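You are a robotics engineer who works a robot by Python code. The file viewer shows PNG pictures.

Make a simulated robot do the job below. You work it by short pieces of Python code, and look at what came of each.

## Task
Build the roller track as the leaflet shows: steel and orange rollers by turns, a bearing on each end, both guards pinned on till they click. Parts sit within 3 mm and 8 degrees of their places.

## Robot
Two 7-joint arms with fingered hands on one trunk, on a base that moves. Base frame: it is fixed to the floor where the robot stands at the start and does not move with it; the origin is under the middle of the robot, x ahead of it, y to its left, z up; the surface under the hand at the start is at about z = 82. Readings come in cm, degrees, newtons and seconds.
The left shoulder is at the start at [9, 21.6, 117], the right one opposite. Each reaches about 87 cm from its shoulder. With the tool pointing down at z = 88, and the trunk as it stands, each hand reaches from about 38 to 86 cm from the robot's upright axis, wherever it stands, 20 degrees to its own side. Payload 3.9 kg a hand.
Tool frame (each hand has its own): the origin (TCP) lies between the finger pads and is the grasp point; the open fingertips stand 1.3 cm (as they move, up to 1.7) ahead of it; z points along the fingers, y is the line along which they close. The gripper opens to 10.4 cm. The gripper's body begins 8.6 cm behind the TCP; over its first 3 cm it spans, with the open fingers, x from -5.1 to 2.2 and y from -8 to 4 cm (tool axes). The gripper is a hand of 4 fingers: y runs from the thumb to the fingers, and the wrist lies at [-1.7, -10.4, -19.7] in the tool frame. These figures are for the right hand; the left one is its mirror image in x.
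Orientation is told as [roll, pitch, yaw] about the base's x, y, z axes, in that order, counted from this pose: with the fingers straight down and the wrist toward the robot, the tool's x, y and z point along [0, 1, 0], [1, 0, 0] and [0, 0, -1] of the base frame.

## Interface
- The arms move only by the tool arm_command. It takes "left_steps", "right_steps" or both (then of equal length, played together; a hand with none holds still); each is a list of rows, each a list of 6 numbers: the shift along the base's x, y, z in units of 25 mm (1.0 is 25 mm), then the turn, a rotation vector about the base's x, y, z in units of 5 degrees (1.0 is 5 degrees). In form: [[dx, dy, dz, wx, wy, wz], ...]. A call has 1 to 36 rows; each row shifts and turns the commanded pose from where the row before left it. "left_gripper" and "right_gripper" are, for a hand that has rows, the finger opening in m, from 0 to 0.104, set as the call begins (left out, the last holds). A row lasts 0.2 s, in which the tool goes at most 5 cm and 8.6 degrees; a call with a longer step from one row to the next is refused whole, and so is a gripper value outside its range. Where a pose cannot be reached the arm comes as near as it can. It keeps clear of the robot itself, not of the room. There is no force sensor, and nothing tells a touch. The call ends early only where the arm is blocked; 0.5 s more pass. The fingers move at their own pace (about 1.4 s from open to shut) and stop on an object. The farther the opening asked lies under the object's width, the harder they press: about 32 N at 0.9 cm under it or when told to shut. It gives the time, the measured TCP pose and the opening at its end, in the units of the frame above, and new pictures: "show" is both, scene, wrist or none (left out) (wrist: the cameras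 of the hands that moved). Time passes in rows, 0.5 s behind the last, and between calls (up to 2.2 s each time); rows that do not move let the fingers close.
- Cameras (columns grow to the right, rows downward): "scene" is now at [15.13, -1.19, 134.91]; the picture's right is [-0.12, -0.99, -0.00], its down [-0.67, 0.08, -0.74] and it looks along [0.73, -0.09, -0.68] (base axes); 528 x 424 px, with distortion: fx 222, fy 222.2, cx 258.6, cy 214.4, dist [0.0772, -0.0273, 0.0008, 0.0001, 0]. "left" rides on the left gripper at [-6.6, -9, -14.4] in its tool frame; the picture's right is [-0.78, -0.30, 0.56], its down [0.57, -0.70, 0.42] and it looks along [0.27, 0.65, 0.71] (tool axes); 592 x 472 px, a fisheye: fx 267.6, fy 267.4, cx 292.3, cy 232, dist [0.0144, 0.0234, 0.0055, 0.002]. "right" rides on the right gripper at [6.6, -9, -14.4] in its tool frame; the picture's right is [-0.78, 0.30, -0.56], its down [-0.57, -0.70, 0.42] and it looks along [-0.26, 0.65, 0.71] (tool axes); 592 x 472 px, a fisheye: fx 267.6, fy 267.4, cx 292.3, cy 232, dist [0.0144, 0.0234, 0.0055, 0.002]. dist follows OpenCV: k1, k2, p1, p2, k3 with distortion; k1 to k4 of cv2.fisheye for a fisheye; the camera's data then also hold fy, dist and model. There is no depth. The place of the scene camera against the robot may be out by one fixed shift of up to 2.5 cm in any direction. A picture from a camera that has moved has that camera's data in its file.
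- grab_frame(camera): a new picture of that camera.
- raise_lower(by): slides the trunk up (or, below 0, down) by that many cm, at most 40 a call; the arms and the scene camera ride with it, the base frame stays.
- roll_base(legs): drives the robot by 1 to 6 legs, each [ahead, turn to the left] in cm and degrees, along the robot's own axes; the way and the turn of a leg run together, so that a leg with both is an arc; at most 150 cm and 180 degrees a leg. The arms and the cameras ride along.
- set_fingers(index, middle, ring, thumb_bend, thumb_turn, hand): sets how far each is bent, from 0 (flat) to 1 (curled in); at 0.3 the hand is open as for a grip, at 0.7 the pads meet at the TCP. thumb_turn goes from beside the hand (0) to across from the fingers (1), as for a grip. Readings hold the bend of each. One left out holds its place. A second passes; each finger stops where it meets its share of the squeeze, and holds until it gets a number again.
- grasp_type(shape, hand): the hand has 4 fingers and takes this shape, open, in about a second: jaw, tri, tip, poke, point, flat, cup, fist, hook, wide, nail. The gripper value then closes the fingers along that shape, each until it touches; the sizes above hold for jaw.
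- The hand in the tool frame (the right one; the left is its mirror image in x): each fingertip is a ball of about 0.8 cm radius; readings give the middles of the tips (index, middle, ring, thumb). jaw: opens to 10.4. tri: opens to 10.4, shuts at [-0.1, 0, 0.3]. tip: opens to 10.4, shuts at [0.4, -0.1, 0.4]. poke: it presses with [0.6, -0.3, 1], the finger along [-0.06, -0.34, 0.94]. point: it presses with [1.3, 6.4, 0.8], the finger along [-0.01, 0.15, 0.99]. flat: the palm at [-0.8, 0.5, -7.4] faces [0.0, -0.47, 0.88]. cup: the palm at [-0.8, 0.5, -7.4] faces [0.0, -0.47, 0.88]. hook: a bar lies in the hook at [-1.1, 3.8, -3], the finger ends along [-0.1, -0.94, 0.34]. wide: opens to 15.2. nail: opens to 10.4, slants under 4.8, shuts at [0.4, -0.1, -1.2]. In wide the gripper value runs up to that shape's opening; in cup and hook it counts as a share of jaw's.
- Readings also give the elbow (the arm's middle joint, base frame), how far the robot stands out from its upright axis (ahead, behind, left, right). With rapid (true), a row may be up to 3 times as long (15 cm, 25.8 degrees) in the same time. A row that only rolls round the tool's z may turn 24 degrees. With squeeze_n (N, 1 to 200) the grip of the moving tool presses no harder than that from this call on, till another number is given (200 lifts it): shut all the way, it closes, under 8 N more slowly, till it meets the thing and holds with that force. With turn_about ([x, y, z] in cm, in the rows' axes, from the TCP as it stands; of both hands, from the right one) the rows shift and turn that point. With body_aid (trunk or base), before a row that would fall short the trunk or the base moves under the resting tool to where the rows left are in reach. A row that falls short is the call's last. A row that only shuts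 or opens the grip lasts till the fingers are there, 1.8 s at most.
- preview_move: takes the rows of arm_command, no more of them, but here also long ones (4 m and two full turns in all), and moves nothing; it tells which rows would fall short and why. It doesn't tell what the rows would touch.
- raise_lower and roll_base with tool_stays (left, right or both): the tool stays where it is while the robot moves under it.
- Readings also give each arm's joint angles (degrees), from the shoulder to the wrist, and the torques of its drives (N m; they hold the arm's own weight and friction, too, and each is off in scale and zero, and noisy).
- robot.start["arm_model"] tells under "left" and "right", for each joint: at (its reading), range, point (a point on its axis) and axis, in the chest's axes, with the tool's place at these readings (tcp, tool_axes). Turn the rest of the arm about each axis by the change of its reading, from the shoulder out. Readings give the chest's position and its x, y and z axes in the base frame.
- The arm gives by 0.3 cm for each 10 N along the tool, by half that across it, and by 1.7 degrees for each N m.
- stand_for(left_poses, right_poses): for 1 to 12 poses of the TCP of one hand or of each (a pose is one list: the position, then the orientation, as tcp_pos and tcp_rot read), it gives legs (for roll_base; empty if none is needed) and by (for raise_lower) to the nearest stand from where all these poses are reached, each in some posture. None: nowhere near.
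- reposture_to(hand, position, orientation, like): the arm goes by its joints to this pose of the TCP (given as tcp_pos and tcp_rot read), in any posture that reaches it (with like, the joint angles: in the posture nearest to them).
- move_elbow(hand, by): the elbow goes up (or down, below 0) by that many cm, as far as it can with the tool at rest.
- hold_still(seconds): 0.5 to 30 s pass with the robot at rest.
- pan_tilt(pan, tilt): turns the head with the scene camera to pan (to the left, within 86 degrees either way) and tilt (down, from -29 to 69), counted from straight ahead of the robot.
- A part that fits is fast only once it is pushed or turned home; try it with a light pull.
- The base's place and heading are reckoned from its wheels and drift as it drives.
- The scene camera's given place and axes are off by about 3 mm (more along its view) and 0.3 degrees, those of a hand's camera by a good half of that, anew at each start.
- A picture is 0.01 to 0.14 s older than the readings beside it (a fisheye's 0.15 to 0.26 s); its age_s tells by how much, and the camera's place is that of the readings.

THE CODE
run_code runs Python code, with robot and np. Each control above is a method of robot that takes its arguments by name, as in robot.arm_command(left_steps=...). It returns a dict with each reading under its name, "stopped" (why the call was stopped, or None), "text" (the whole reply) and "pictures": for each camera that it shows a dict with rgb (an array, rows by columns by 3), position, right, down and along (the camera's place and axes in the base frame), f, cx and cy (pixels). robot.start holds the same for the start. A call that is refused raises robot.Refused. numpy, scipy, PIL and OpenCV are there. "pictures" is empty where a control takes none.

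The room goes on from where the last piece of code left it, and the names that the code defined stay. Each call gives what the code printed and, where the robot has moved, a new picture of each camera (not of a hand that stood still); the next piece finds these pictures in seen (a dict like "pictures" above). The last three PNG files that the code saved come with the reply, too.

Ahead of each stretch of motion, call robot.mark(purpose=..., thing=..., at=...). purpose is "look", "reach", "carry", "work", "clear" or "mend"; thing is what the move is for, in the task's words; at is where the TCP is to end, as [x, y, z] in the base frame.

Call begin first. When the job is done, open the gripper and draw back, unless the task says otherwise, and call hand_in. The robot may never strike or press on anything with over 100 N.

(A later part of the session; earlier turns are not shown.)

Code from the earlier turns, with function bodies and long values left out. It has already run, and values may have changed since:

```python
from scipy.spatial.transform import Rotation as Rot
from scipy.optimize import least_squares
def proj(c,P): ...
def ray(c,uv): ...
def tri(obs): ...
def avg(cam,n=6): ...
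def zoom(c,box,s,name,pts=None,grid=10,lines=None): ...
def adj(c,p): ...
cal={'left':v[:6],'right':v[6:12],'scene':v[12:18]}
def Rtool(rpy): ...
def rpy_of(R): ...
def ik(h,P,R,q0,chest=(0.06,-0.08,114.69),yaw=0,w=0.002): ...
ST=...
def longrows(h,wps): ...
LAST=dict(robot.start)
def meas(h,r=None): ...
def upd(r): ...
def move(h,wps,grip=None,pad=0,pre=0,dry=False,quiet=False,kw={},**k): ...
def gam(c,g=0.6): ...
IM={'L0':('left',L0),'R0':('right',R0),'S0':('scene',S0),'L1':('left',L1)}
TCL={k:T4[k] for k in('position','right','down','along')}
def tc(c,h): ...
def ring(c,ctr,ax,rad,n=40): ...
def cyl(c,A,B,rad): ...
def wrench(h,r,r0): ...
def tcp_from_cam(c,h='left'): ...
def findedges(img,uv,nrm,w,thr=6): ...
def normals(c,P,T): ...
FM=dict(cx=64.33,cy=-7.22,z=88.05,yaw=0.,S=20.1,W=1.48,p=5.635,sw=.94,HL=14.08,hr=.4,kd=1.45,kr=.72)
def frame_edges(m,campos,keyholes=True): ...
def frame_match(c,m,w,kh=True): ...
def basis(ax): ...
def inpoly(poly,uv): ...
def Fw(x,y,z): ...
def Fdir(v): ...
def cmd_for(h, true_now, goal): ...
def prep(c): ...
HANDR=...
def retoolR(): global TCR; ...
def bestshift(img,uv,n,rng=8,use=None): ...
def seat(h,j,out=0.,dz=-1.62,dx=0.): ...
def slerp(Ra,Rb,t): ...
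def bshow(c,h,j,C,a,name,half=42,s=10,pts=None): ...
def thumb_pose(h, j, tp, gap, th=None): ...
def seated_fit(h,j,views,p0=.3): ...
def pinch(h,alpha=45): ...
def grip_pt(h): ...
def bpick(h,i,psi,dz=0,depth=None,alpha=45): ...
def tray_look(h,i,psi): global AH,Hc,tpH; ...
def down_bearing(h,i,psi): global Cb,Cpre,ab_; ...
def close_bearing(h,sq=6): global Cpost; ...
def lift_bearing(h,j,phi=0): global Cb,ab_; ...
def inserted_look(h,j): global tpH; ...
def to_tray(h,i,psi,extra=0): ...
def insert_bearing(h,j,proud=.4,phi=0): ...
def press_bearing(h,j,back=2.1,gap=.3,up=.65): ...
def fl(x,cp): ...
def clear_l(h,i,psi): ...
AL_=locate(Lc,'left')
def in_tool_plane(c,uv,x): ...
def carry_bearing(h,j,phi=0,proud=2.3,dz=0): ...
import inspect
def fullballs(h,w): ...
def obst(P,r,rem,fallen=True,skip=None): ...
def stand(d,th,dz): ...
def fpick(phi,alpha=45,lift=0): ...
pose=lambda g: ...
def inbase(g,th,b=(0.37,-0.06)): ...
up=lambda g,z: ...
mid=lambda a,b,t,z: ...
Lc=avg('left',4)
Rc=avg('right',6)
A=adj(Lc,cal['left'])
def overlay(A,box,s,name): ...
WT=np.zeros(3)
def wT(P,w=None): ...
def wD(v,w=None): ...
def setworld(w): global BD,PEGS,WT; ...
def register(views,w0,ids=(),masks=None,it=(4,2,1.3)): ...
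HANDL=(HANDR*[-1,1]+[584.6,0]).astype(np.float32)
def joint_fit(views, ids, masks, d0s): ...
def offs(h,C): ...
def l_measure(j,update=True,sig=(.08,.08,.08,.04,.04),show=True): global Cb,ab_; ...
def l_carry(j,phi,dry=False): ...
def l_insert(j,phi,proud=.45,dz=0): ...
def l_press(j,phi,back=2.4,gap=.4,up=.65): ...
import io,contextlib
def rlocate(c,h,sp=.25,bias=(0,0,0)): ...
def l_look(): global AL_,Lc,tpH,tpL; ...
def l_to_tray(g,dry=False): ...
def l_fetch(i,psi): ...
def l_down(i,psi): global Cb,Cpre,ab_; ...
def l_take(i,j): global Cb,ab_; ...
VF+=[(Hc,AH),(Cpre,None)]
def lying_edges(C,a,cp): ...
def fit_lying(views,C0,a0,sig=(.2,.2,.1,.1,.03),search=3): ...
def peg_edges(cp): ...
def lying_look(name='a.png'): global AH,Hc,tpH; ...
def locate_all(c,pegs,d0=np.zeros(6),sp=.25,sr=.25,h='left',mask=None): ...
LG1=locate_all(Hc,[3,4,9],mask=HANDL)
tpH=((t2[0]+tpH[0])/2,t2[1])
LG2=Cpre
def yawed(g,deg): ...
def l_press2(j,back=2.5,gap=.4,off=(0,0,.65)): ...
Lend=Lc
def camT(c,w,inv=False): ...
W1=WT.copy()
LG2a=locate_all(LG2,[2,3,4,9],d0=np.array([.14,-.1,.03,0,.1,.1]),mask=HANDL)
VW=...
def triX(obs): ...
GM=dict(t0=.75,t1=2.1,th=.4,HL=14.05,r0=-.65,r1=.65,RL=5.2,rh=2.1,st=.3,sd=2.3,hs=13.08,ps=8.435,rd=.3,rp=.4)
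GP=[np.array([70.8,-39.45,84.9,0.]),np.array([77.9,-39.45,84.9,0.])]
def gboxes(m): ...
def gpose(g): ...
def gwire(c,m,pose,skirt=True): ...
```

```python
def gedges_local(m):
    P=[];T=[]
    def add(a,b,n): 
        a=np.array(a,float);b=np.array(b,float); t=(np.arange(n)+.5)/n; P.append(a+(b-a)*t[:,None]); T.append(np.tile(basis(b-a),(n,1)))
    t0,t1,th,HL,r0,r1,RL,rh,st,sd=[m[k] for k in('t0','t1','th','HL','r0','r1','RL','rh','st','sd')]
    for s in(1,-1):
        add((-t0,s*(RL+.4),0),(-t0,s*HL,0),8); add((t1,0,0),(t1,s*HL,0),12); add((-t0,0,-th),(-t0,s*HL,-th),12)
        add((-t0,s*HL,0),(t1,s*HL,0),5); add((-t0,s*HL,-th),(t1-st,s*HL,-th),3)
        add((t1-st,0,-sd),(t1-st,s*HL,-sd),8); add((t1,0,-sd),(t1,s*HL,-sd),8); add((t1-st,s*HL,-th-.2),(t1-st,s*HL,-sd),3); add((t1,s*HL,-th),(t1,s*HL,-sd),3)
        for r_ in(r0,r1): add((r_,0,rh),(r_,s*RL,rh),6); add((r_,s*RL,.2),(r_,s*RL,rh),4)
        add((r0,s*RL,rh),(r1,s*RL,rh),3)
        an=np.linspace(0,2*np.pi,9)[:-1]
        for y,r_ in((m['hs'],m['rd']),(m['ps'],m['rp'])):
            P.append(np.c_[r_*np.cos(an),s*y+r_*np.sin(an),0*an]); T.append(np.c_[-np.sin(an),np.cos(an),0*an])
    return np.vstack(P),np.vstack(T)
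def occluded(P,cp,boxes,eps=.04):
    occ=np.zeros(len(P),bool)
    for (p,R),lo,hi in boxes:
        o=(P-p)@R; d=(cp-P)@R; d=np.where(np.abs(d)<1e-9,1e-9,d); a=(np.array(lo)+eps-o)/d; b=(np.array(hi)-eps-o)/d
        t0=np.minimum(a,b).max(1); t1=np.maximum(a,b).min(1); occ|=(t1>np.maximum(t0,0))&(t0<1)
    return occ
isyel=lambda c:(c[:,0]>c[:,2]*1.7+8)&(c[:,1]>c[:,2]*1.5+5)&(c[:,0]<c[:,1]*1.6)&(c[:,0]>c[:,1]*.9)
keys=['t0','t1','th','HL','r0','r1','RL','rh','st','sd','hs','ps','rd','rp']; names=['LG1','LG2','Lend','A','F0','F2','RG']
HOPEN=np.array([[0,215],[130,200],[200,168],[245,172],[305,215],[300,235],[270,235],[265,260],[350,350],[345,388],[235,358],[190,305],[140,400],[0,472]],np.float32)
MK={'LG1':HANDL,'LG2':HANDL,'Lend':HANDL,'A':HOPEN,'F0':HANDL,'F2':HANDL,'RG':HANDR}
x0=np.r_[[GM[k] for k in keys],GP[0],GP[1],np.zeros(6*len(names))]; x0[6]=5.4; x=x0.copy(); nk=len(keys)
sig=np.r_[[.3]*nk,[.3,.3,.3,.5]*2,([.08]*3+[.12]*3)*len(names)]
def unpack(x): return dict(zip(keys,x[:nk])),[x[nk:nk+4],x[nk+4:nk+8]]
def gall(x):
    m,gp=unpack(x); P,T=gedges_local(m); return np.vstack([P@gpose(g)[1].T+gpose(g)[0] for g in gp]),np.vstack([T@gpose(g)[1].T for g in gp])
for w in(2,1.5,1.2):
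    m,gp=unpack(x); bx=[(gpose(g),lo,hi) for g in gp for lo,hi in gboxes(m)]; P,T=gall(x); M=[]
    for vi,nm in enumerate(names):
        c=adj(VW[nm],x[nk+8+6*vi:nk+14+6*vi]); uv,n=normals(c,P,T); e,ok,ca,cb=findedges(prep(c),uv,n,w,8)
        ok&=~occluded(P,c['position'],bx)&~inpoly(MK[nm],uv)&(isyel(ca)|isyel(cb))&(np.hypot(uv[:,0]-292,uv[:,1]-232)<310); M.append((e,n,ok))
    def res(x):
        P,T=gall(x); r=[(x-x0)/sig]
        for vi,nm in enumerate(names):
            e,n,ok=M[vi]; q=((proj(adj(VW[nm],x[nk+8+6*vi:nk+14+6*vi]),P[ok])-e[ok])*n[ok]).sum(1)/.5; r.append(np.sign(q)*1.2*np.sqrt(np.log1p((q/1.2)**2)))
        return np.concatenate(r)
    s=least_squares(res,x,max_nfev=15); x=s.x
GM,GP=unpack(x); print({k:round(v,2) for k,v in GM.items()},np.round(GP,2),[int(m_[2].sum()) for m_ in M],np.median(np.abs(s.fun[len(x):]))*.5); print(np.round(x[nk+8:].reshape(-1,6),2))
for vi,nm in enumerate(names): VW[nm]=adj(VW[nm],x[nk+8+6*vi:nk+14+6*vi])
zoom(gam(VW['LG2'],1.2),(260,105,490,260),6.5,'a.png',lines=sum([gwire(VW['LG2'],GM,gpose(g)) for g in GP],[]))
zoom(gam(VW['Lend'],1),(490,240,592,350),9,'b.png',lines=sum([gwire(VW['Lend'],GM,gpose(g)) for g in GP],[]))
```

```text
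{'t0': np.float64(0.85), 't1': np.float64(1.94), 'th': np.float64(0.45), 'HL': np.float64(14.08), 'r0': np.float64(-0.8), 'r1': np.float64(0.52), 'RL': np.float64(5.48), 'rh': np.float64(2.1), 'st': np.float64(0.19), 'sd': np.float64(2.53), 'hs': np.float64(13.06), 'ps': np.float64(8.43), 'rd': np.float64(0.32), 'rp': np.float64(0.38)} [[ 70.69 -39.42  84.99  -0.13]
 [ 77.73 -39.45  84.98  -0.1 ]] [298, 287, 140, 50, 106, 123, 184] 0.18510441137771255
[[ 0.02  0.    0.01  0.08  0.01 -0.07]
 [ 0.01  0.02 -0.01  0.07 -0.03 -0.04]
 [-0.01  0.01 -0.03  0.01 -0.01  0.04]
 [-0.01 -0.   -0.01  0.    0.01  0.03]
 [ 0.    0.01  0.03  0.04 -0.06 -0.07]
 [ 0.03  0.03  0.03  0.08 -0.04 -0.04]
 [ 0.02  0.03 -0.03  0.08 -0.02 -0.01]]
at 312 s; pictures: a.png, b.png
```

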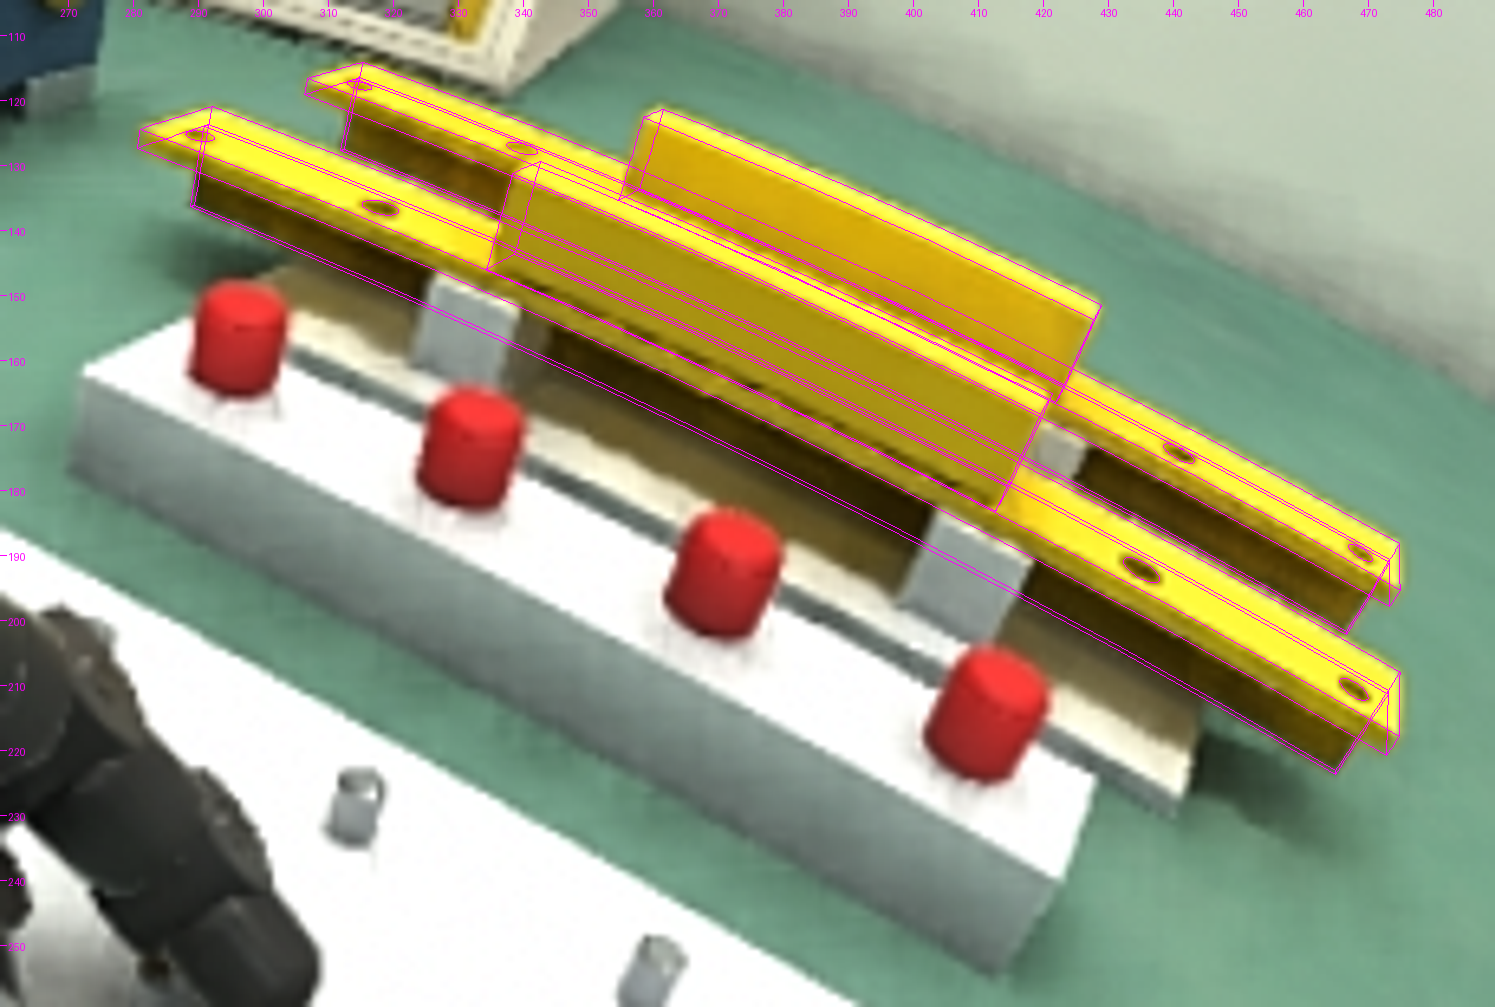

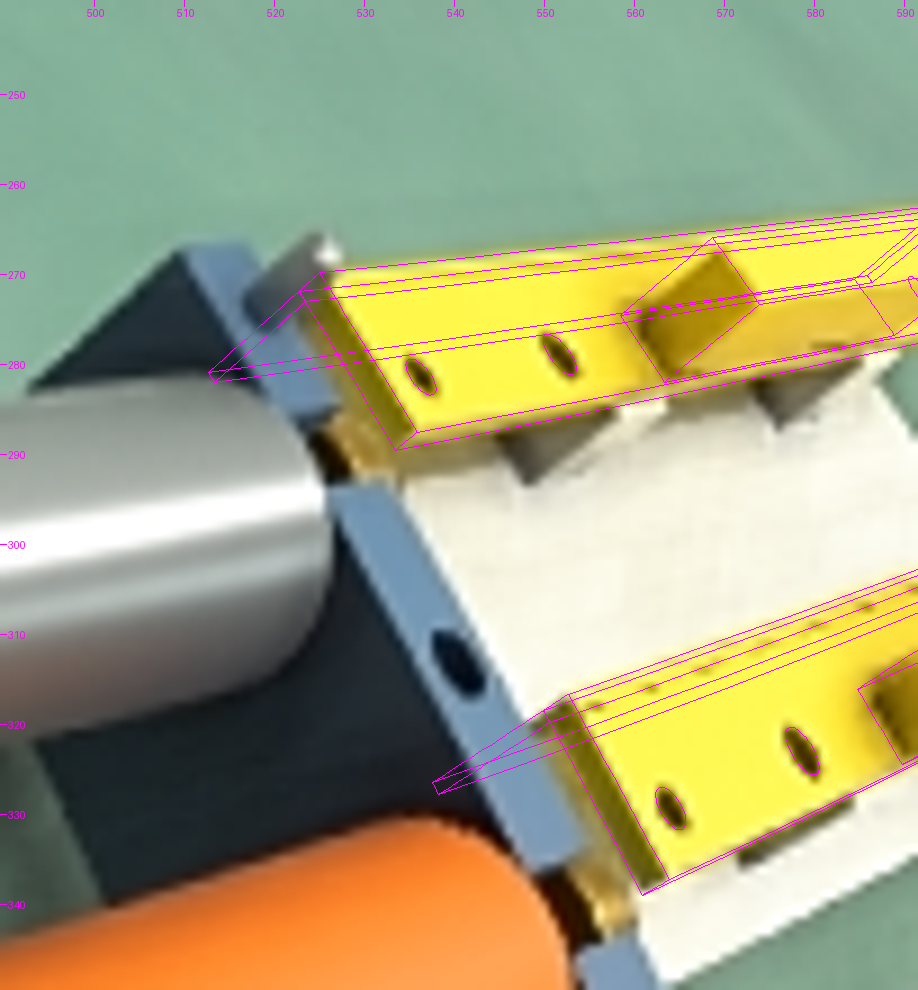

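```python
GM={k:float(v) for k,v in GM.items()}; GPo=[g.copy() for g in GP]
def gworld(i):
    p,R=gpose(GPo[i]); return wT(p),Rot.from_euler('z',WT[2],degrees=True).as_matrix()@R
def gtarget(side,dz=0,out=0,dx=0):
    s=-1 if side=='right' else 1
    return Fw(dx,s*(FM['S']/2+out),.42+dz),Rot.from_euler('z',FM['yaw']+s*90,degrees=True).as_matrix()
def ggrip(lean,hgt=1.25):
    # tool pose in the guard's frame
    R=Rtool([lean,0,0]); return np.array([-.14,0,hgt])-R@np.array([-.1,0,.34]),R
comp=lambda a,b:(a[0]+a[1]@b[0],a[1]@b[1])
inv=lambda a:(-a[1].T@a[0],a[1].T)
setworld([0,0,0]); qR=np.array(LAST['right_joint angles'])
for side,i,leans in(('right',0,(0,10,20)),('left',1,(0,-10,-20)),('left',0,(-10,)),('right',1,(15,))):
    for ln in leans:
        q=qR; out=[]
        for g in(comp(gworld(i),ggrip(ln)),comp(gtarget(side,5),ggrip(ln)),comp(gtarget(side),ggrip(ln))):
            q,e=ik('right',*g,q); out.append('%.1f %s'%(e,np.round(q).astype(int)))
        print(side,i,ln,' | '.join(out))
def campose(h,P,R):
    T=TCL if h=='left' else TCR; c={k:v for k,v in (Lc if h=='left' else Rc).items() if k not in('fimg','lin')}
    c.update(position=np.array(P)+R@T['position'],right=R@T['right'],down=R@T['down'],along=R@T['along']); return c
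pts=np.array([Fw(x,s*9.96,1) for s in(1,-1) for x in(-13.06,-8.43,8.43,13.06)])
for P,rpy in(((62,16,98),(0,0,-55)),((68,16,97),(0,0,-55)),((66,17,97),(-15,0,-30)),((66,17,96),(-25,5,-15)),((70,17,96),(-25,10,-30))):
    c=campose('left',P,Rtool(rpy)); uv=proj(c,pts); q,e=ik('left',np.array(P,float),Rtool(rpy),np.array(LAST['left_joint angles']))
    print(P,rpy,np.round(c['position']),round(e,1),np.round(q).astype(int),np.round(uv).astype(int).tolist(),inpoly(HANDL,uv).astype(int))
setworld(W1)
```

```text
right 0 0 0.0 [ 43  62 -42  79  58 -54  26] | 0.0 [  86   40  -82   81   74 -112  145] | 0.0 [  83   38  -85   79   72 -108  146]
right 0 10 0.0 [ 42  61 -37  75  70 -52  19] | 0.0 [  80   44  -77   91   64 -112  153] | 0.0 [  77   42  -80   89   61 -108  154]
right 0 20 0.0 [ 41  59 -31  70  81 -53  11] | 0.0 [  74   46  -73   99   52 -112  159] | 0.0 [  71   44  -77   96   49 -108  161]
left 1 0 0.0 [ 58  47 -47  50  63 -51  12] | 0.0 [ 69  26 -44  70  89 -79 -42] | 0.0 [ 66  25 -46  68  88 -75 -45]
left 1 -10 0.0 [ 58  47 -52  55  52 -52  19] | 0.0 [ 65  32 -46  83  83 -71 -39] | 0.0 [ 62  30 -49  81  81 -67 -42]
left 1 -20 0.0 [ 59  46 -56  57  41 -55  25] | 0.0 [ 63  37 -50  93  76 -62 -36] | 0.0 [ 59  36 -53  91  73 -58 -38]
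left 0 -10 0.0 [ 44  61 -46  82  47 -57  30] | 0.0 [ 64  30 -44  82  81 -73 -40] | 0.0 [ 60  29 -46  81  79 -69 -42]
right 1 15 0.0 [ 62  43 -37  34  79 -53  -4] | 0.0 [  77   45  -75   95   58 -112  156] | 0.0 [  74   43  -78   93   55 -108  158]
(62, 16, 98) (0, 0, -55) [ 52.  20. 112.] 0.0 [ 87  72 -91  83 -53  47 140] [[461, 179], [417, 184], [288, 203], [262, 207], [437, 70], [407, 77], [312, 106], [291, 114]] [0 0 1 1 0 0 0 0]
(68, 16, 97) (0, 0, -55) [ 58.  20. 111.] 0.0 [ 61  52 -43  85  87 -68 -17] [[520, 166], [474, 171], [323, 192], [292, 197], [477, 55], [445, 62], [340, 91], [316, 100]] [0 0 0 0 0 0 0 0]
(66, 17, 97) (-15, 0, -30) [ 57.  19. 113.] 0.0 [ 55  60 -43  94  86 -62  14] [[531, 267], [489, 247], [352, 190], [323, 179], [556, 146], [524, 136], [417, 108], [391, 104]] [0 0 0 0 0 0 0 0]
(66, 17, 96) (-25, 5, -15) [ 59.  19. 113.] 0.0 [ 53  61 -43  94  84 -60  32] [[519, 334], [487, 300], [374, 195], [349, 174], [583, 225], [556, 203], [462, 137], [439, 123]] [0 0 0 0 0 0 0 0]
(70, 17, 96) (-25, 10, -30) [ 65.  20. 113.] 0.0 [ 64  43 -38  63  89 -78   4] [[530, 299], [497, 276], [368, 194], [335, 175], [556, 184], [530, 168], [432, 115], [406, 104]] [0 0 0 0 0 0 0 0]
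at 312 s; pictures: none, as the robot has not moved
```

```python
robot.mark(purpose='clear',thing='bearing',at=[66,19,97])
p,R=ST['left']; Rg=Rtool((-15,0,-34))
move('left',[(p+[-.6,2.6,1.4],R,1.5),(p+[-5,6,7],slerp(R,Rg,.4)),((66,19,97),Rg)],pad=1)
robot.mark(purpose='reach',thing='guard',at=[70.5,-39.4,86.6])
r=upd(robot.roll_base(legs=[[0,30]],tool_stays='left')); print(r['text'][:1300])
for h in('left','right'): ST[h]=meas(h)
```

```text
left t 314.3 tcp [66.   19.27 97.16] [-15.2, 0.3, -34.2] err [0.   0.27 0.16] [ 0.    0.36 -0.2 ] w 3.37 stopped None
time: 319.5
left_tcp_pos: [66.54, 17.96, 97.12]
left_tcp_rot: [-15.2, 0.2, -35.0]
left_gripper_width: 3.37
left_shape: tip
left_bend: [0.58, 0.93, 0.95, 0.58, 1.0]
left_fingertips: [[-0.96, 2.41, 0.41], [1.12, -0.36, -4.65], [3.05, -0.68, -5.4], [-0.02, -2.45, 0.27]]
left_joint angles: [69.0, 65.4, -61.0, 88.5, 103.0, -54.8, 2.8]
left_joint torques: [17.09, 5.26, 10.62, 2.4, -0.75, 0.83, 0.14]
left_elbow: [29.21, 42.68, 115.61]
right_tcp_pos: [62.15, -40.78, 99.14]
right_tcp_rot: [-0.1, 0.3, -0.3]
right_gripper_width: 3.13
right_shape: tip
right_bend: [0.58, 0.93, 0.95, 0.58, 1.0]
right_fingertips: [[0.91, 2.25, 0.4], [-1.07, -0.42, -4.59], [-3.0, -0.65, -5.4], [0.01, -2.59, 0.28]]
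right_joint angles: [34.0, 83.9, -27.7, 104.0, 70.9, -62.7, 30.6]
right_joint torques: [12.38, 11.18, 11.75, -0.52, -1.3, 0.6, 0.16]
right_elbow: [17.51, -49.37, 114.03]
trunk travel left (down, up): [-59.9, 34.1]
robot x, y, heading: [-0.2, -0.27, 0.1]
stands out: [73.3, 23.5, 49.5, 56.4]
chest position: [0.05, 0.03, 114.73]
chest axes: [[1.0, 0.0017, -0.0002], [-0.0017, 1.0, -0.0001], [0.0002, 0.0001, 1.0]]
head pan, tilt: [-6.7, 42.5]
at 320 s; pictures: scene, right, left
```

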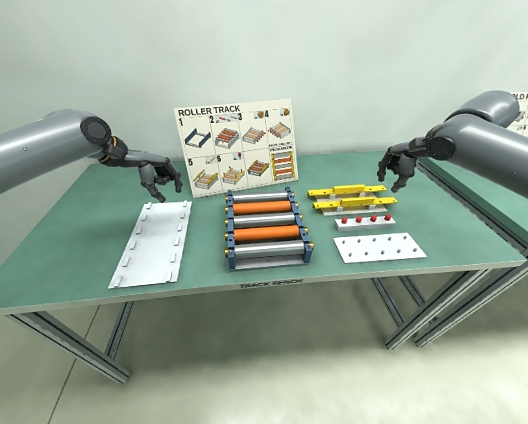

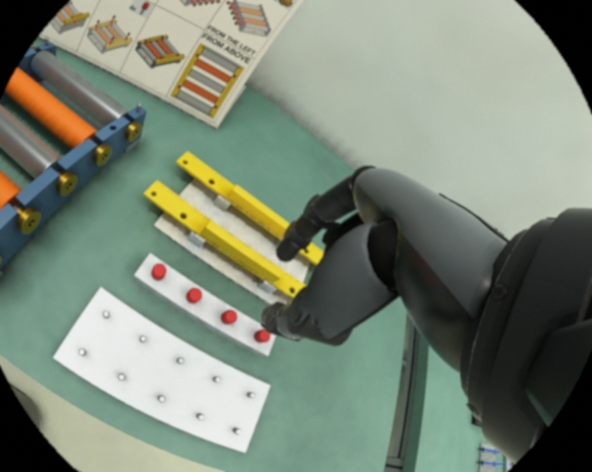

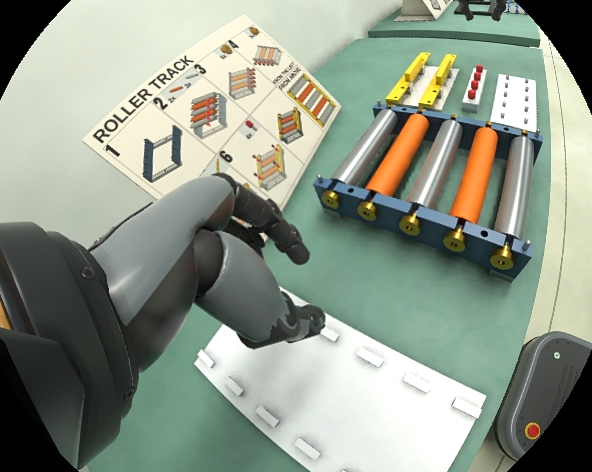

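```python
Lc=avg('left',5); Rc=avg('right',6); Sc=avg('scene',6)
A2=adj(Lc,cal['left']); B2=adj(Rc,cal['right'])
best=None
for w0 in([0,0,0],[-.4,0,0],[-.4,-.3,0],[-.4,0,.4]):
    with contextlib.redirect_stdout(io.StringIO()): w=register([A2,B2],w0)
    sc=0
    for c in(A2,B2):
        e,n,ok=frame_match(c,FM,1.5,False); P,T=frame_edges(FM,c['position'],False); q=((proj(c,P[ok])-e[ok])*n[ok]).sum(1); sc+=np.exp(-.5*(q/.6)**2).sum()
    print(w0,np.round(w,2),round(sc))
    if best is None or sc>best[0]: best=(sc,w)
W2=best[1]; setworld(W2)
AL_=rlocate(Lc,'left'); AR_=rlocate(Rc,'right')
DOW=lambda side,e,m=13.06: Fw(e*m,(-1 if side=='right' else 1)*FM['S']/2,0)
L=[]
for sd_ in('left','right'):
    for e in(1,-1): L+=cyl(AL_,DOW(sd_,e),DOW(sd_,e)+[0,0,1.2],.27)
for i in(0,1): L+=gwire(AL_,GM,gworld(i),False)
zoom(gam(Lc,.9),(300,40,560,300),5,'a.png',lines=L)
zoom(gam(Rc,1),(100,90,340,350),4.5,'b.png',lines=sum([gwire(AR_,GM,gworld(i),False) for i in(0,1)],[]))
```

```text
[0, 0, 0] [ 0.01  0.13 -0.28] 142
[-0.4, 0, 0] [ 0.02  0.12 -0.26] 141
[-0.4, -0.3, 0] [ 0.02  0.12 -0.27] 141
[-0.4, 0, 0.4] [ 0.02  0.12 -0.27] 142
rlocate left score 125 n 142 med 0.14 shift [0.01 0.07 0.16]
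rlocate right score 52 n 66 med 0.19 shift [ 0.2   0.2  -0.21]
at 320 s; pictures: a.png, b.png
```

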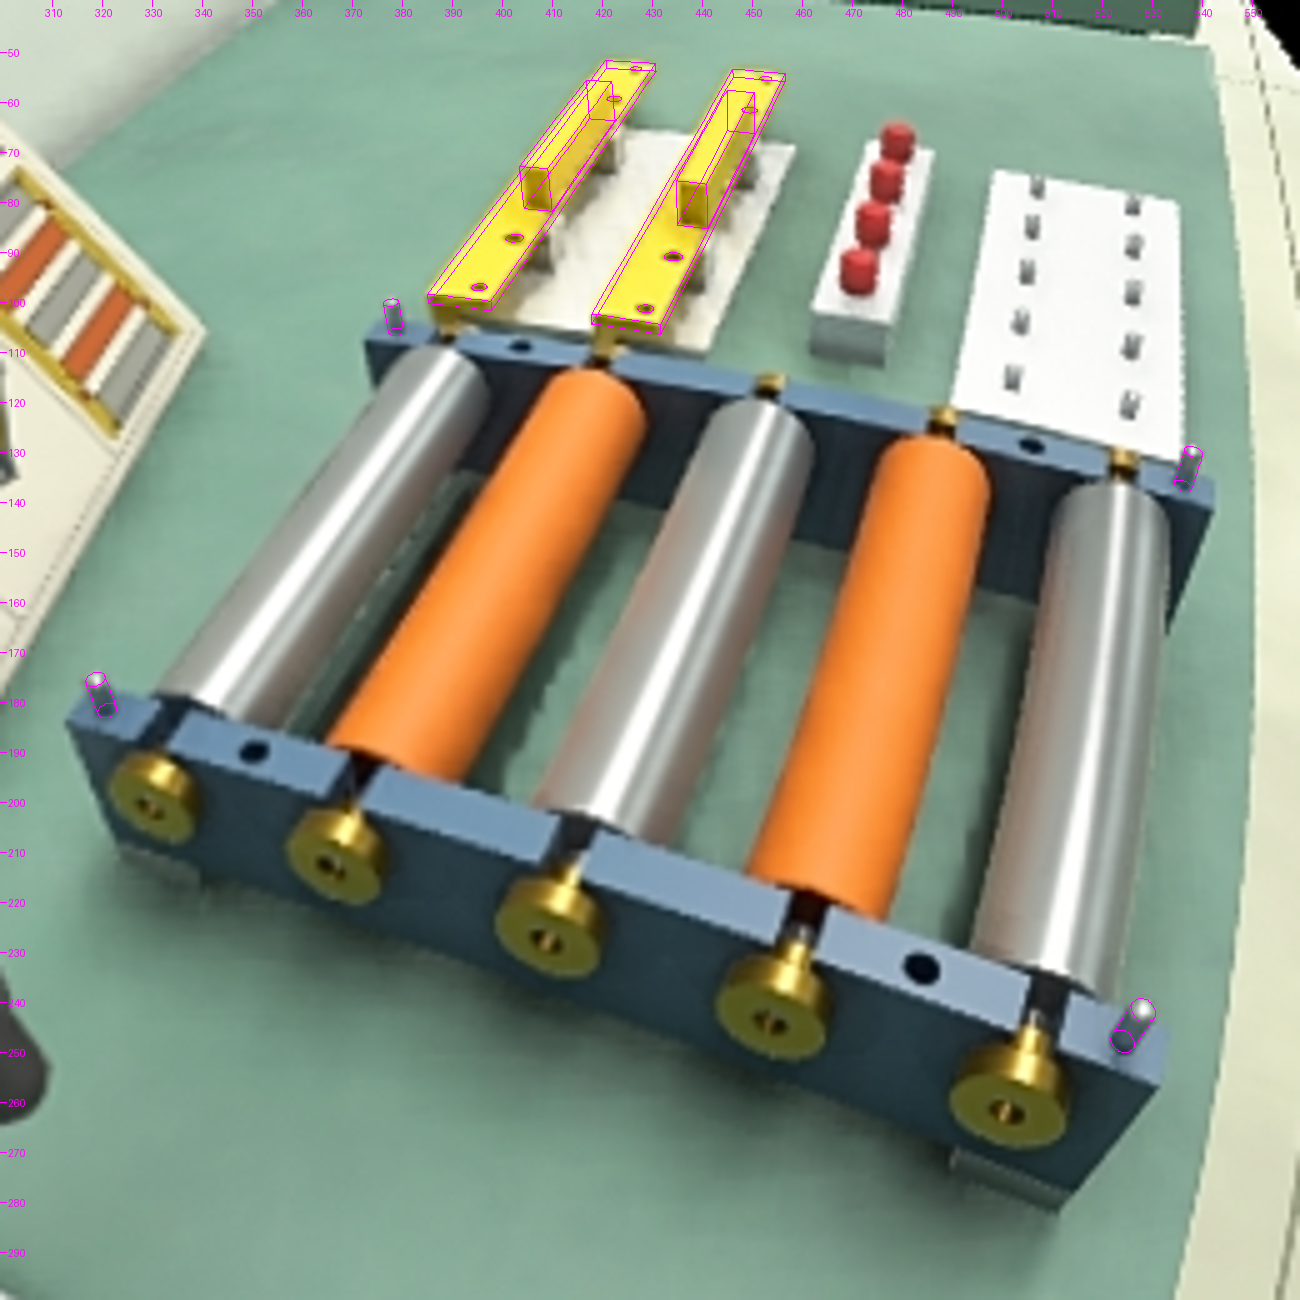

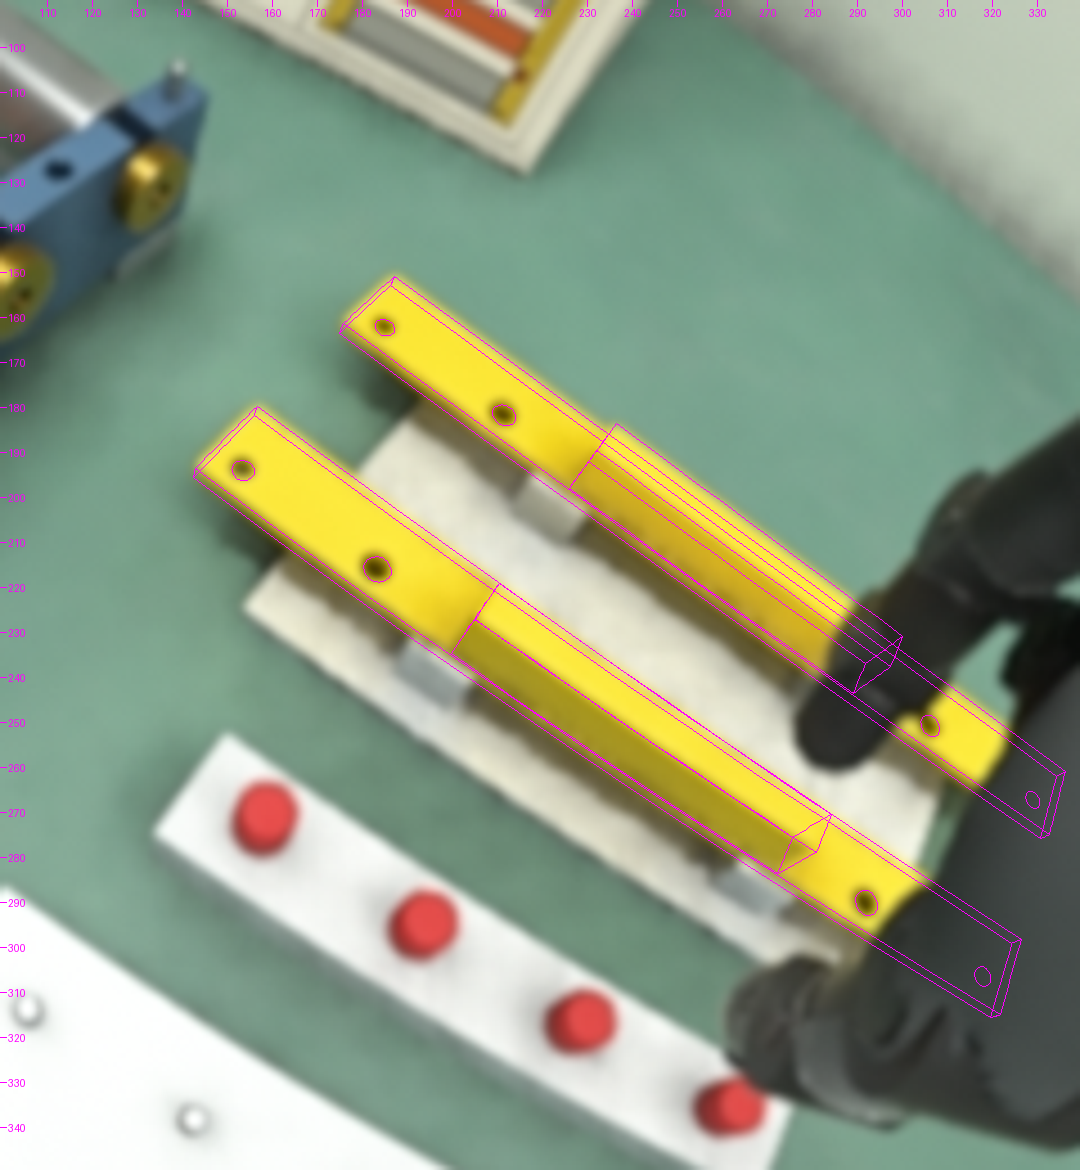

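```python
for side,i,ln in(('right',0,10),('right',0,0),('left',1,-10)):
    a=comp(gworld(i),ggrip(ln)); b=comp(gtarget(side),ggrip(ln)); print(side,np.round(a[0],1),np.round(rpy_of(a[1])),np.round(b[0],1),np.round(rpy_of(b[1])))
    m_=(np.r_[(a[0]*.5+b[0]*.5)[:2],95.5],slerp(a[1],b[1],.5))
    r=robot.preview_move(right_steps=longrows('right',[up(a,4),a,up(a,7),m_,up(b,5),up(b,2),up(b,-.4),up(b,5)])); print(r['text'][:400])
```

```text
right [ 70.4 -39.6  86.6] [10.  0. -0.] [ 64.2 -17.3  90.1] [ 10.   0. -90.]
every row is in reach
right fingertips at the last pose, as now bent (base frame): [[65.1, -19.6, 94.9], [62.3, -16.9, 99.5], [60.3, -16.5, 99.9], [64.2, -14.7, 94.8]]
right [ 70.4 -39.5  86.6] [ 0.  0. -0.] [ 64.3 -17.3  90.1] [  0.   0. -90.]
every row is in reach
right fingertips at the last pose, as now bent (base frame): [[65.1, -19.6, 94.7], [63.1, -16.9, 99.7], [61.2, -16.6, 100.5], [64.2, -14.7, 94.8]]
left [ 77.4 -39.5  86.5] [-10.   0.  -0.] [64.2  2.4 90.1] [-10.   0.  90.]
every row is in reach
right fingertips at the last pose, as now bent (base frame): [[63.3, 4.7, 94.5], [64.4, 2.0, 99.8], [66.1, 1.7, 100.9], [64.1, -0.2, 94.8]]
at 320 s; pictures: scene
```

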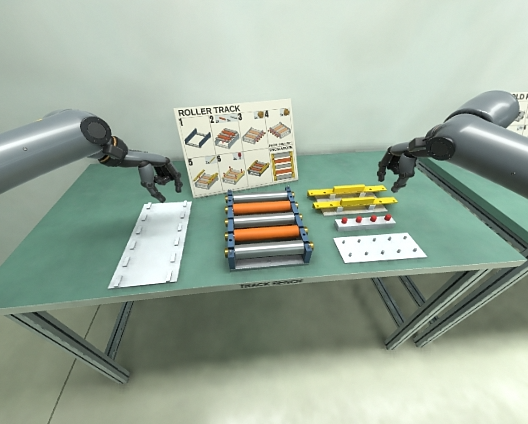

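```python
def ballocc(P,cp,B,r):
    d=cp-P; L=np.linalg.norm(d,axis=1); d=d/L[:,None]; v=B[None]-P[:,None]; t=np.clip((v*d[:,None]).sum(2),0,L[:,None]); return (np.linalg.norm(v-t[...,None]*d[:,None],axis=2)<r[None]).any(1)
def gfit(views,pose,sig=(.3,.3,.3,2,2,2),ws=(3,2,1.3),other=None,hand=None,search=0):
    Pl,Tl=gedges_local(GM); x=np.zeros(6); sig=np.array(sig,float)
    ps=lambda x:(pose[0]+x[:3],Rot.from_rotvec(np.radians(x[3:])).as_matrix()@pose[1])
    fb=[((Fw(0,s*FM['S']/2,0),Rot.from_euler('z',FM['yaw'],degrees=True).as_matrix()),(-14.05,-.75,-6),(14.05,.75,0)) for s in(1,-1)]
    for it,w in enumerate(ws):
        p,R=ps(x); P=p+Pl@R.T; T=Tl@R.T; bx=[((p,R),lo,hi) for lo,hi in gboxes(GM)]+fb+([(other,lo,hi) for lo,hi in gboxes(GM)] if other else []); M=[]
        for c,mask in views:
            uv,n=normals(c,P,T); vis=~occluded(P,c['position'],bx)&(np.hypot(uv[:,0]-292,uv[:,1]-232)<310)&(uv[:,0]>3)&(uv[:,0]<588)&(uv[:,1]>3)&(uv[:,1]<468)
            if mask is not None: vis&=~inpoly(mask,uv)
            if hand is not None and np.linalg.norm(c['position']-hand[0])>22:
                B,rr=fullballs('right',1.5); vis&=~ballocc(P,c['position'],hand[0]+B@hand[1].T,rr*1.1)
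            if search and it==0 and vis.sum()>10: uv=uv+bestshift(prep(c),uv,n,search,vis)
            e,ok,ca,cb=findedges(prep(c),uv,n,w,8); M.append((e,n,ok&vis&(isyel(ca)|isyel(cb))))
        def res(x):
            p,R=ps(x); P=p+Pl@R.T; r=[x/sig]
            for (c,_),(e,n,ok) in zip(views,M):
                q=((proj(c,P[ok])-e[ok])*n[ok]).sum(1)/.5; r.append(q if search and it==0 else np.sign(q)*1.2*np.sqrt(np.log1p((q/1.2)**2)))
            return np.concatenate(r)
        s=least_squares(res,x,max_nfev=20); x=s.x
    print('gfit',np.round(x,2),'sd',np.round(np.sqrt(np.diag(np.linalg.inv(s.jac.T@s.jac))),2),[int(m_[2].sum()) for m_ in M],'med',round(np.median(np.abs(s.fun[6:]))*.5,2))
    return ps(x),M
HANDR3=np.array([[592,195],[480,210],[400,160],[350,160],[300,185],[272,225],[268,262],[300,270],[296,286],[258,294],[250,322],[272,348],[340,355],[420,308],[468,412],[515,472],[592,472]],np.float32)
def g_hand(i,guess=None):
    # guard in the tool frame from the right camera
    global Rc
    Rc=avg('right',6); T=tc(Rc,'right'); tp=tcp_from_cam(Rc,'right'); tp=((tp[0]+meas('right')[0])/2,meas('right')[1])
    g0=guess or comp(inv((tp[0]+BR[0],tp[1])),gworld(i))
    g,M=gfit([(T,HANDR3)],g0,search=4)
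    zoom(gam(Rc,1),(90,120,450,420),3.6,'a.png',lines=gwire(T,GM,g,False),pts=M[0][0][M[0][2]]); return g
BR=[np.array([.05,.1,-.25])]
LEAN=4; GI=0; gp=comp(gworld(GI),ggrip(LEAN))
upd(robot.grasp_type(shape='tri',hand='right'))
move('right',[(gp[0]-BR[0]+[-.8,0,6],gp[1]),(gp[0]-BR[0]+[0,0,2.4],gp[1],1.6)],grip=3.2,pad=2,kw=dict(squeeze_n=20))
gh=g_hand(GI); t=inv(gh); print('tool in guard',np.round(t[0],2),np.round(rpy_of(t[1]),1),'want',np.round(ggrip(LEAN)[0],2)); print(LAST['right_fingertips'])
```

```text
right t 322.4 tcp [ 70.14 -39.72  89.14] [3.6, -0.1, -0.2] err [-0.19 -0.06 -0.09] [-0.4  -0.1   0.21] w 3.23 stopped None
gfit [ 0.06 -0.09  0.03  1.19 -0.47  0.07] sd [0.01 0.01 0.02 0.38 0.12 0.08] [89] med 0.24
tool in guard [-0.27 -0.19  4.  ] [ 4.1 -1.3  0.2] want [-0.14  0.08  1.6 ]
[[0.85, 2.35, 0.45], [-1.11, 2.27, 0.4], [-3.0, -0.65, -5.4], [-0.02, -2.37, 0.26]]
at 322 s; pictures: scene, right, a.png
```

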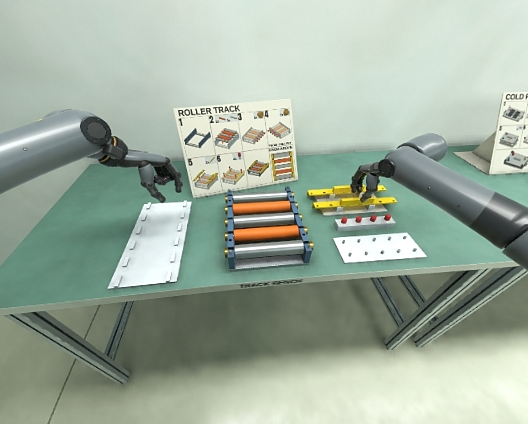

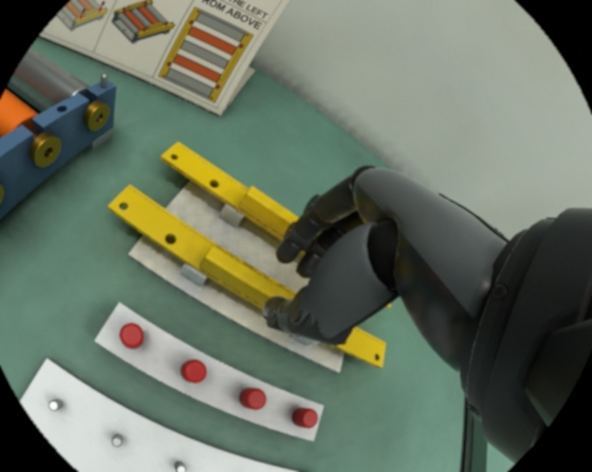

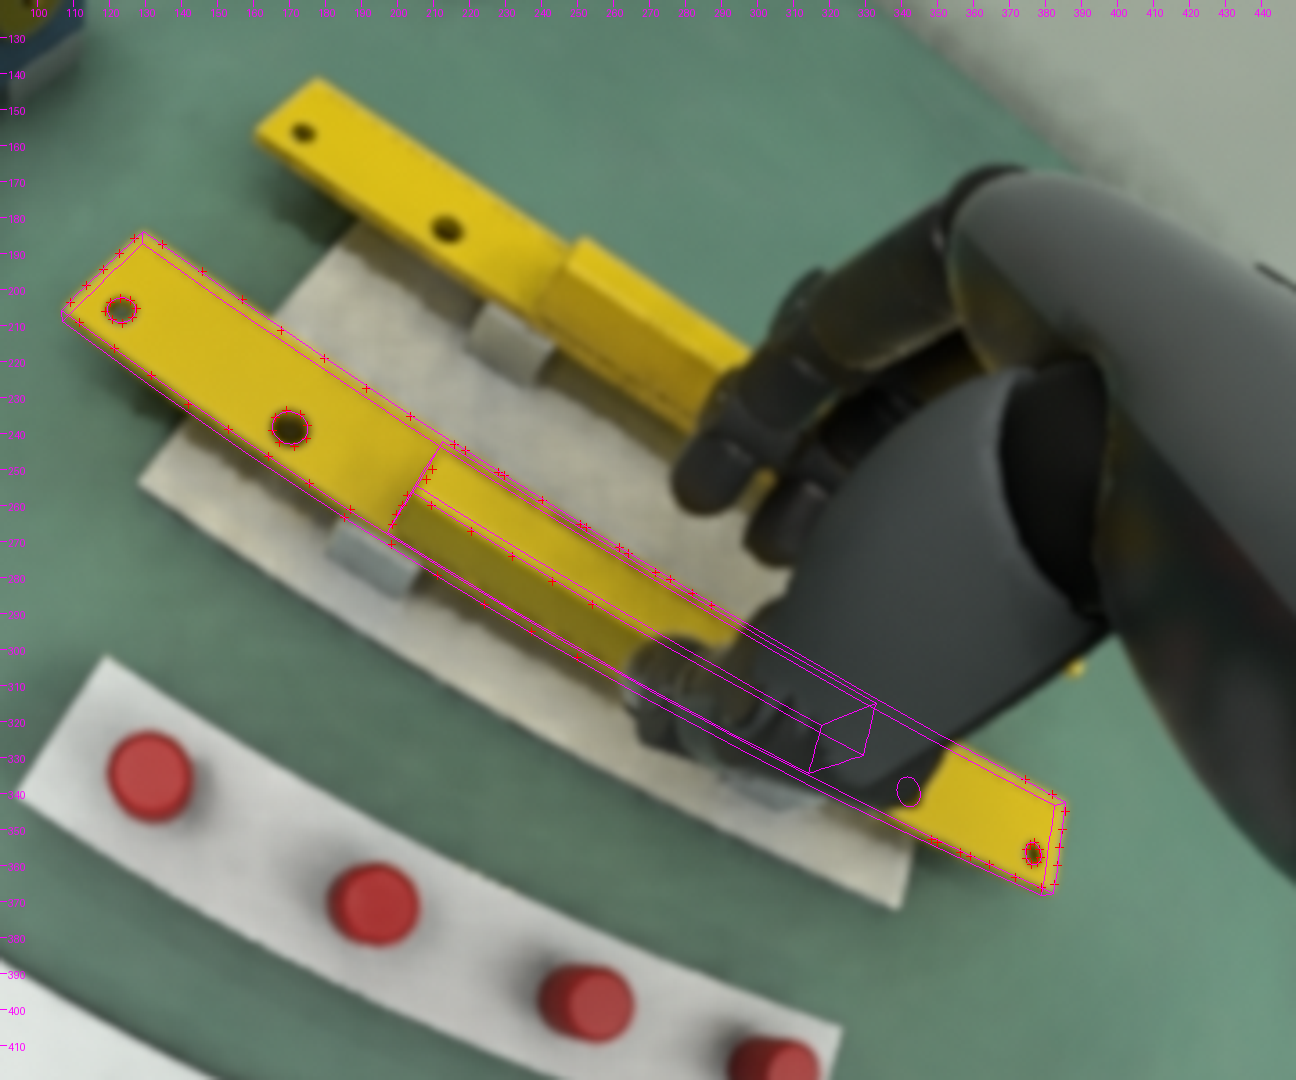

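```python
PV=[(dict(Rc),LAST['right_tcp_pos'])]; AR_=rlocate(Rc,'right',bias=(0,0,-.2)); VW['RP']=camT(AR_,W2,True)
p,R=ST['right']; r0=dict(LAST)
r=move('right',[(p+[-.05,.22,-2.42],Rtool([LEAN+.2,0,-.4]))],v=1.1,pad=2); print(wrench('right',r,r0)[0])
gh=g_hand(GI); t=inv(gh); print('tool in guard',np.round(t[0],2),np.round(rpy_of(t[1]),1))
if abs(t[0][2]-1.6)<.25 and abs(t[0][0]+.25)<.35:
    r=move('right',[],grip=0,pad=1,kw=dict(squeeze_n=20)); print(r['right_fingertips'])
    gh=g_hand(GI,gh); t=inv(gh); print('tool in guard',np.round(t[0],2),np.round(rpy_of(t[1]),1))
```

```text
rlocate right score 28 n 35 med 0.15 shift [ 0.1   0.17 -0.12]
right t 323.8 tcp [ 70.29 -39.56  86.78] [4.2, -0.2, -0.3] err [ 0.01 -0.12 -0.03] [-0.  -0.2  0.1] w 3.24 stopped None
[-1.   0.2 -0.6]
gfit [ 0.11  0.02  0.05  0.46 -0.45  0.12] sd [0.01 0.01 0.02 0.3  0.1  0.07] [87] med 0.2
tool in guard [-0.23  0.07  1.63] [ 4.7 -0.7  0.2]
right t 325.9 tcp [ 70.29 -39.56  86.81] [4.2, -0.2, -0.2] err [ 0.01 -0.12 -0.  ] [-0.  -0.2  0.2] w 0.7 stopped None
[[0.74, 1.02, 0.39], [-1.02, 1.03, 0.45], [-3.0, -0.74, -6.02], [-0.02, -1.37, 0.16]]
gfit [-0.01  0.   -0.01  1.18  0.01  1.11] sd [0.01 0.01 0.02 0.33 0.1  0.08] [82] med 0.16
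tool in guard [-0.27  0.07  1.61] [ 4.6 -1.9  1.2]
at 326 s; pictures: scene, right, a.png
```

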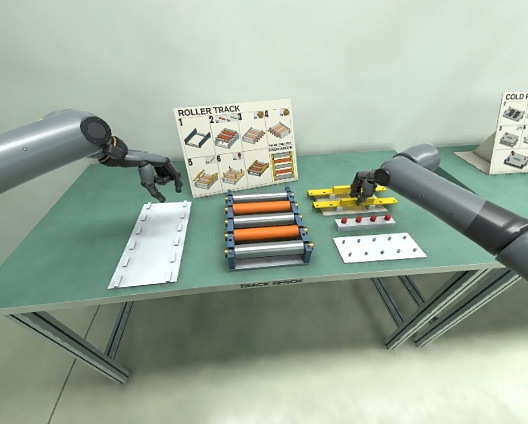

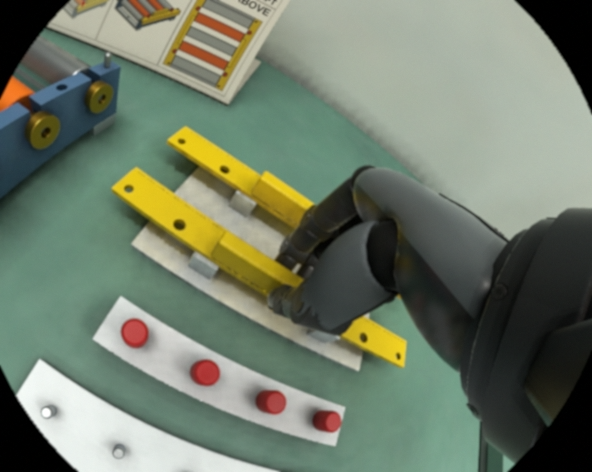

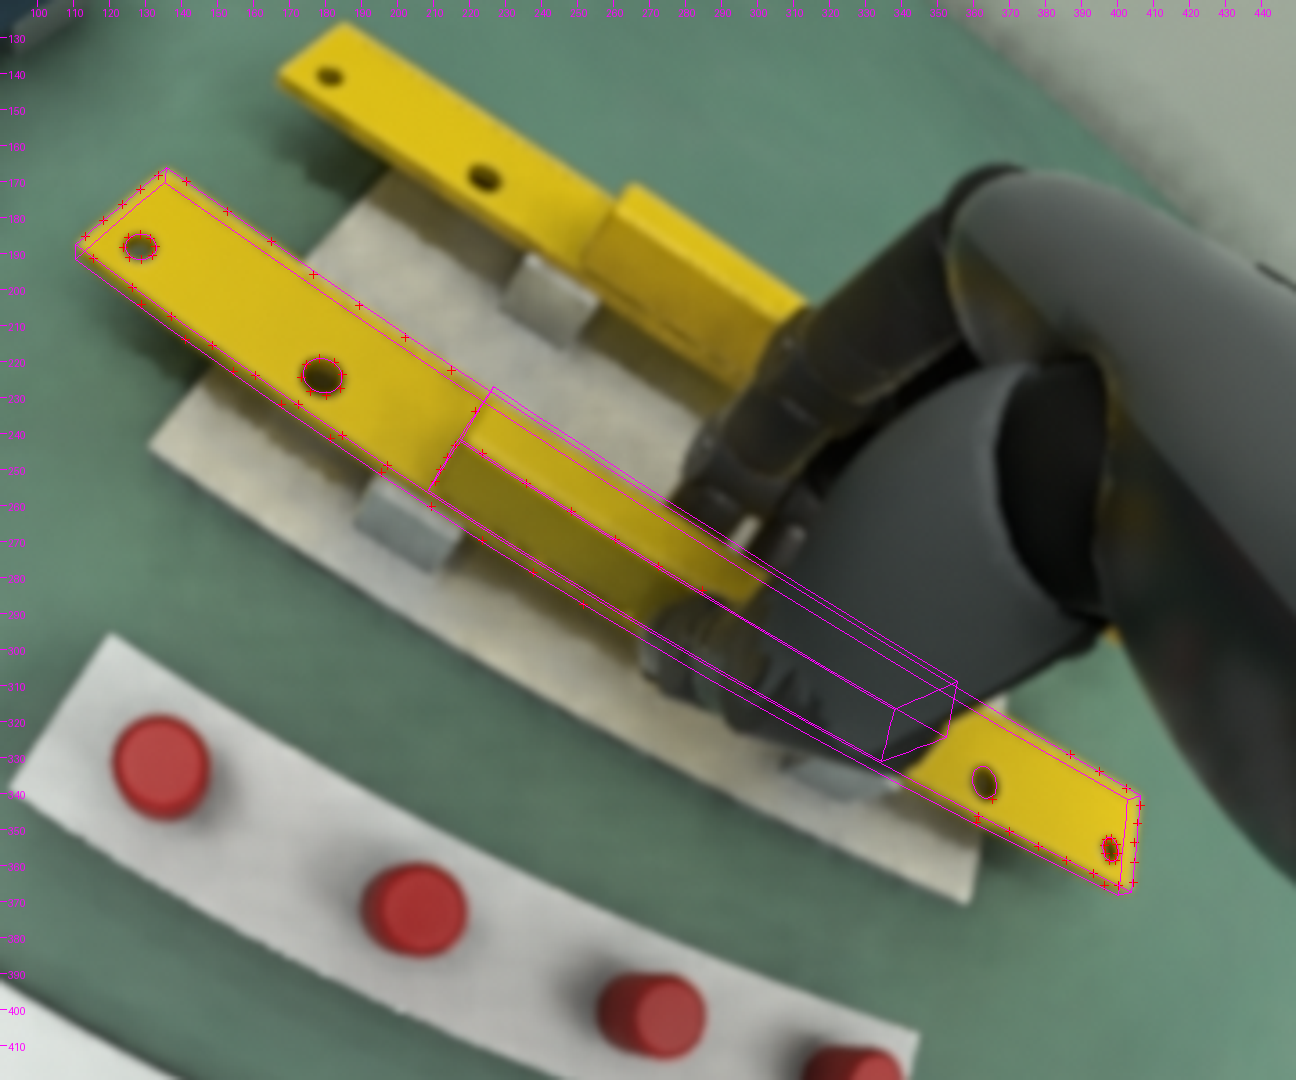

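```python
robot.mark(purpose='carry',thing='guard',at=[float(x) for x in np.round(comp(gtarget('right'),inv(gh))[0],1)])
p,R=ST['right']; r0=dict(LAST)
r=move('right',[(p+[0,0,1.2],R,.8),(p+[0,0,4.5],R)],v=1.6,pad=1); print(r['right_fingertips'],wrench('right',r,r0)[0])
gh=g_hand(GI,gh); t=inv(gh); print('tool in guard',np.round(t[0],2),np.round(rpy_of(t[1]),1))
```

```text
right t 327.7 tcp [ 70.17 -39.44  91.16] [4.2, -0.2, -0.3] err [-0.11 -0.   -0.15] [-0.  -0.2  0.1] w 0.65 stopped None
[[0.74, 1.02, 0.39], [-1.1, 0.92, 0.39], [-3.01, -0.55, -6.44], [-0.02, -1.37, 0.16]] [-4.  -0.  -0.4]
gfit [-0.1  -0.07 -0.04  0.56  1.11  0.18] sd [0.01 0.01 0.02 0.33 0.1  0.07] [87] med 0.21
tool in guard [-0.22  0.21  1.58] [ 3.5 -2.5  1.3]
at 328 s; pictures: scene, right, a.png
```

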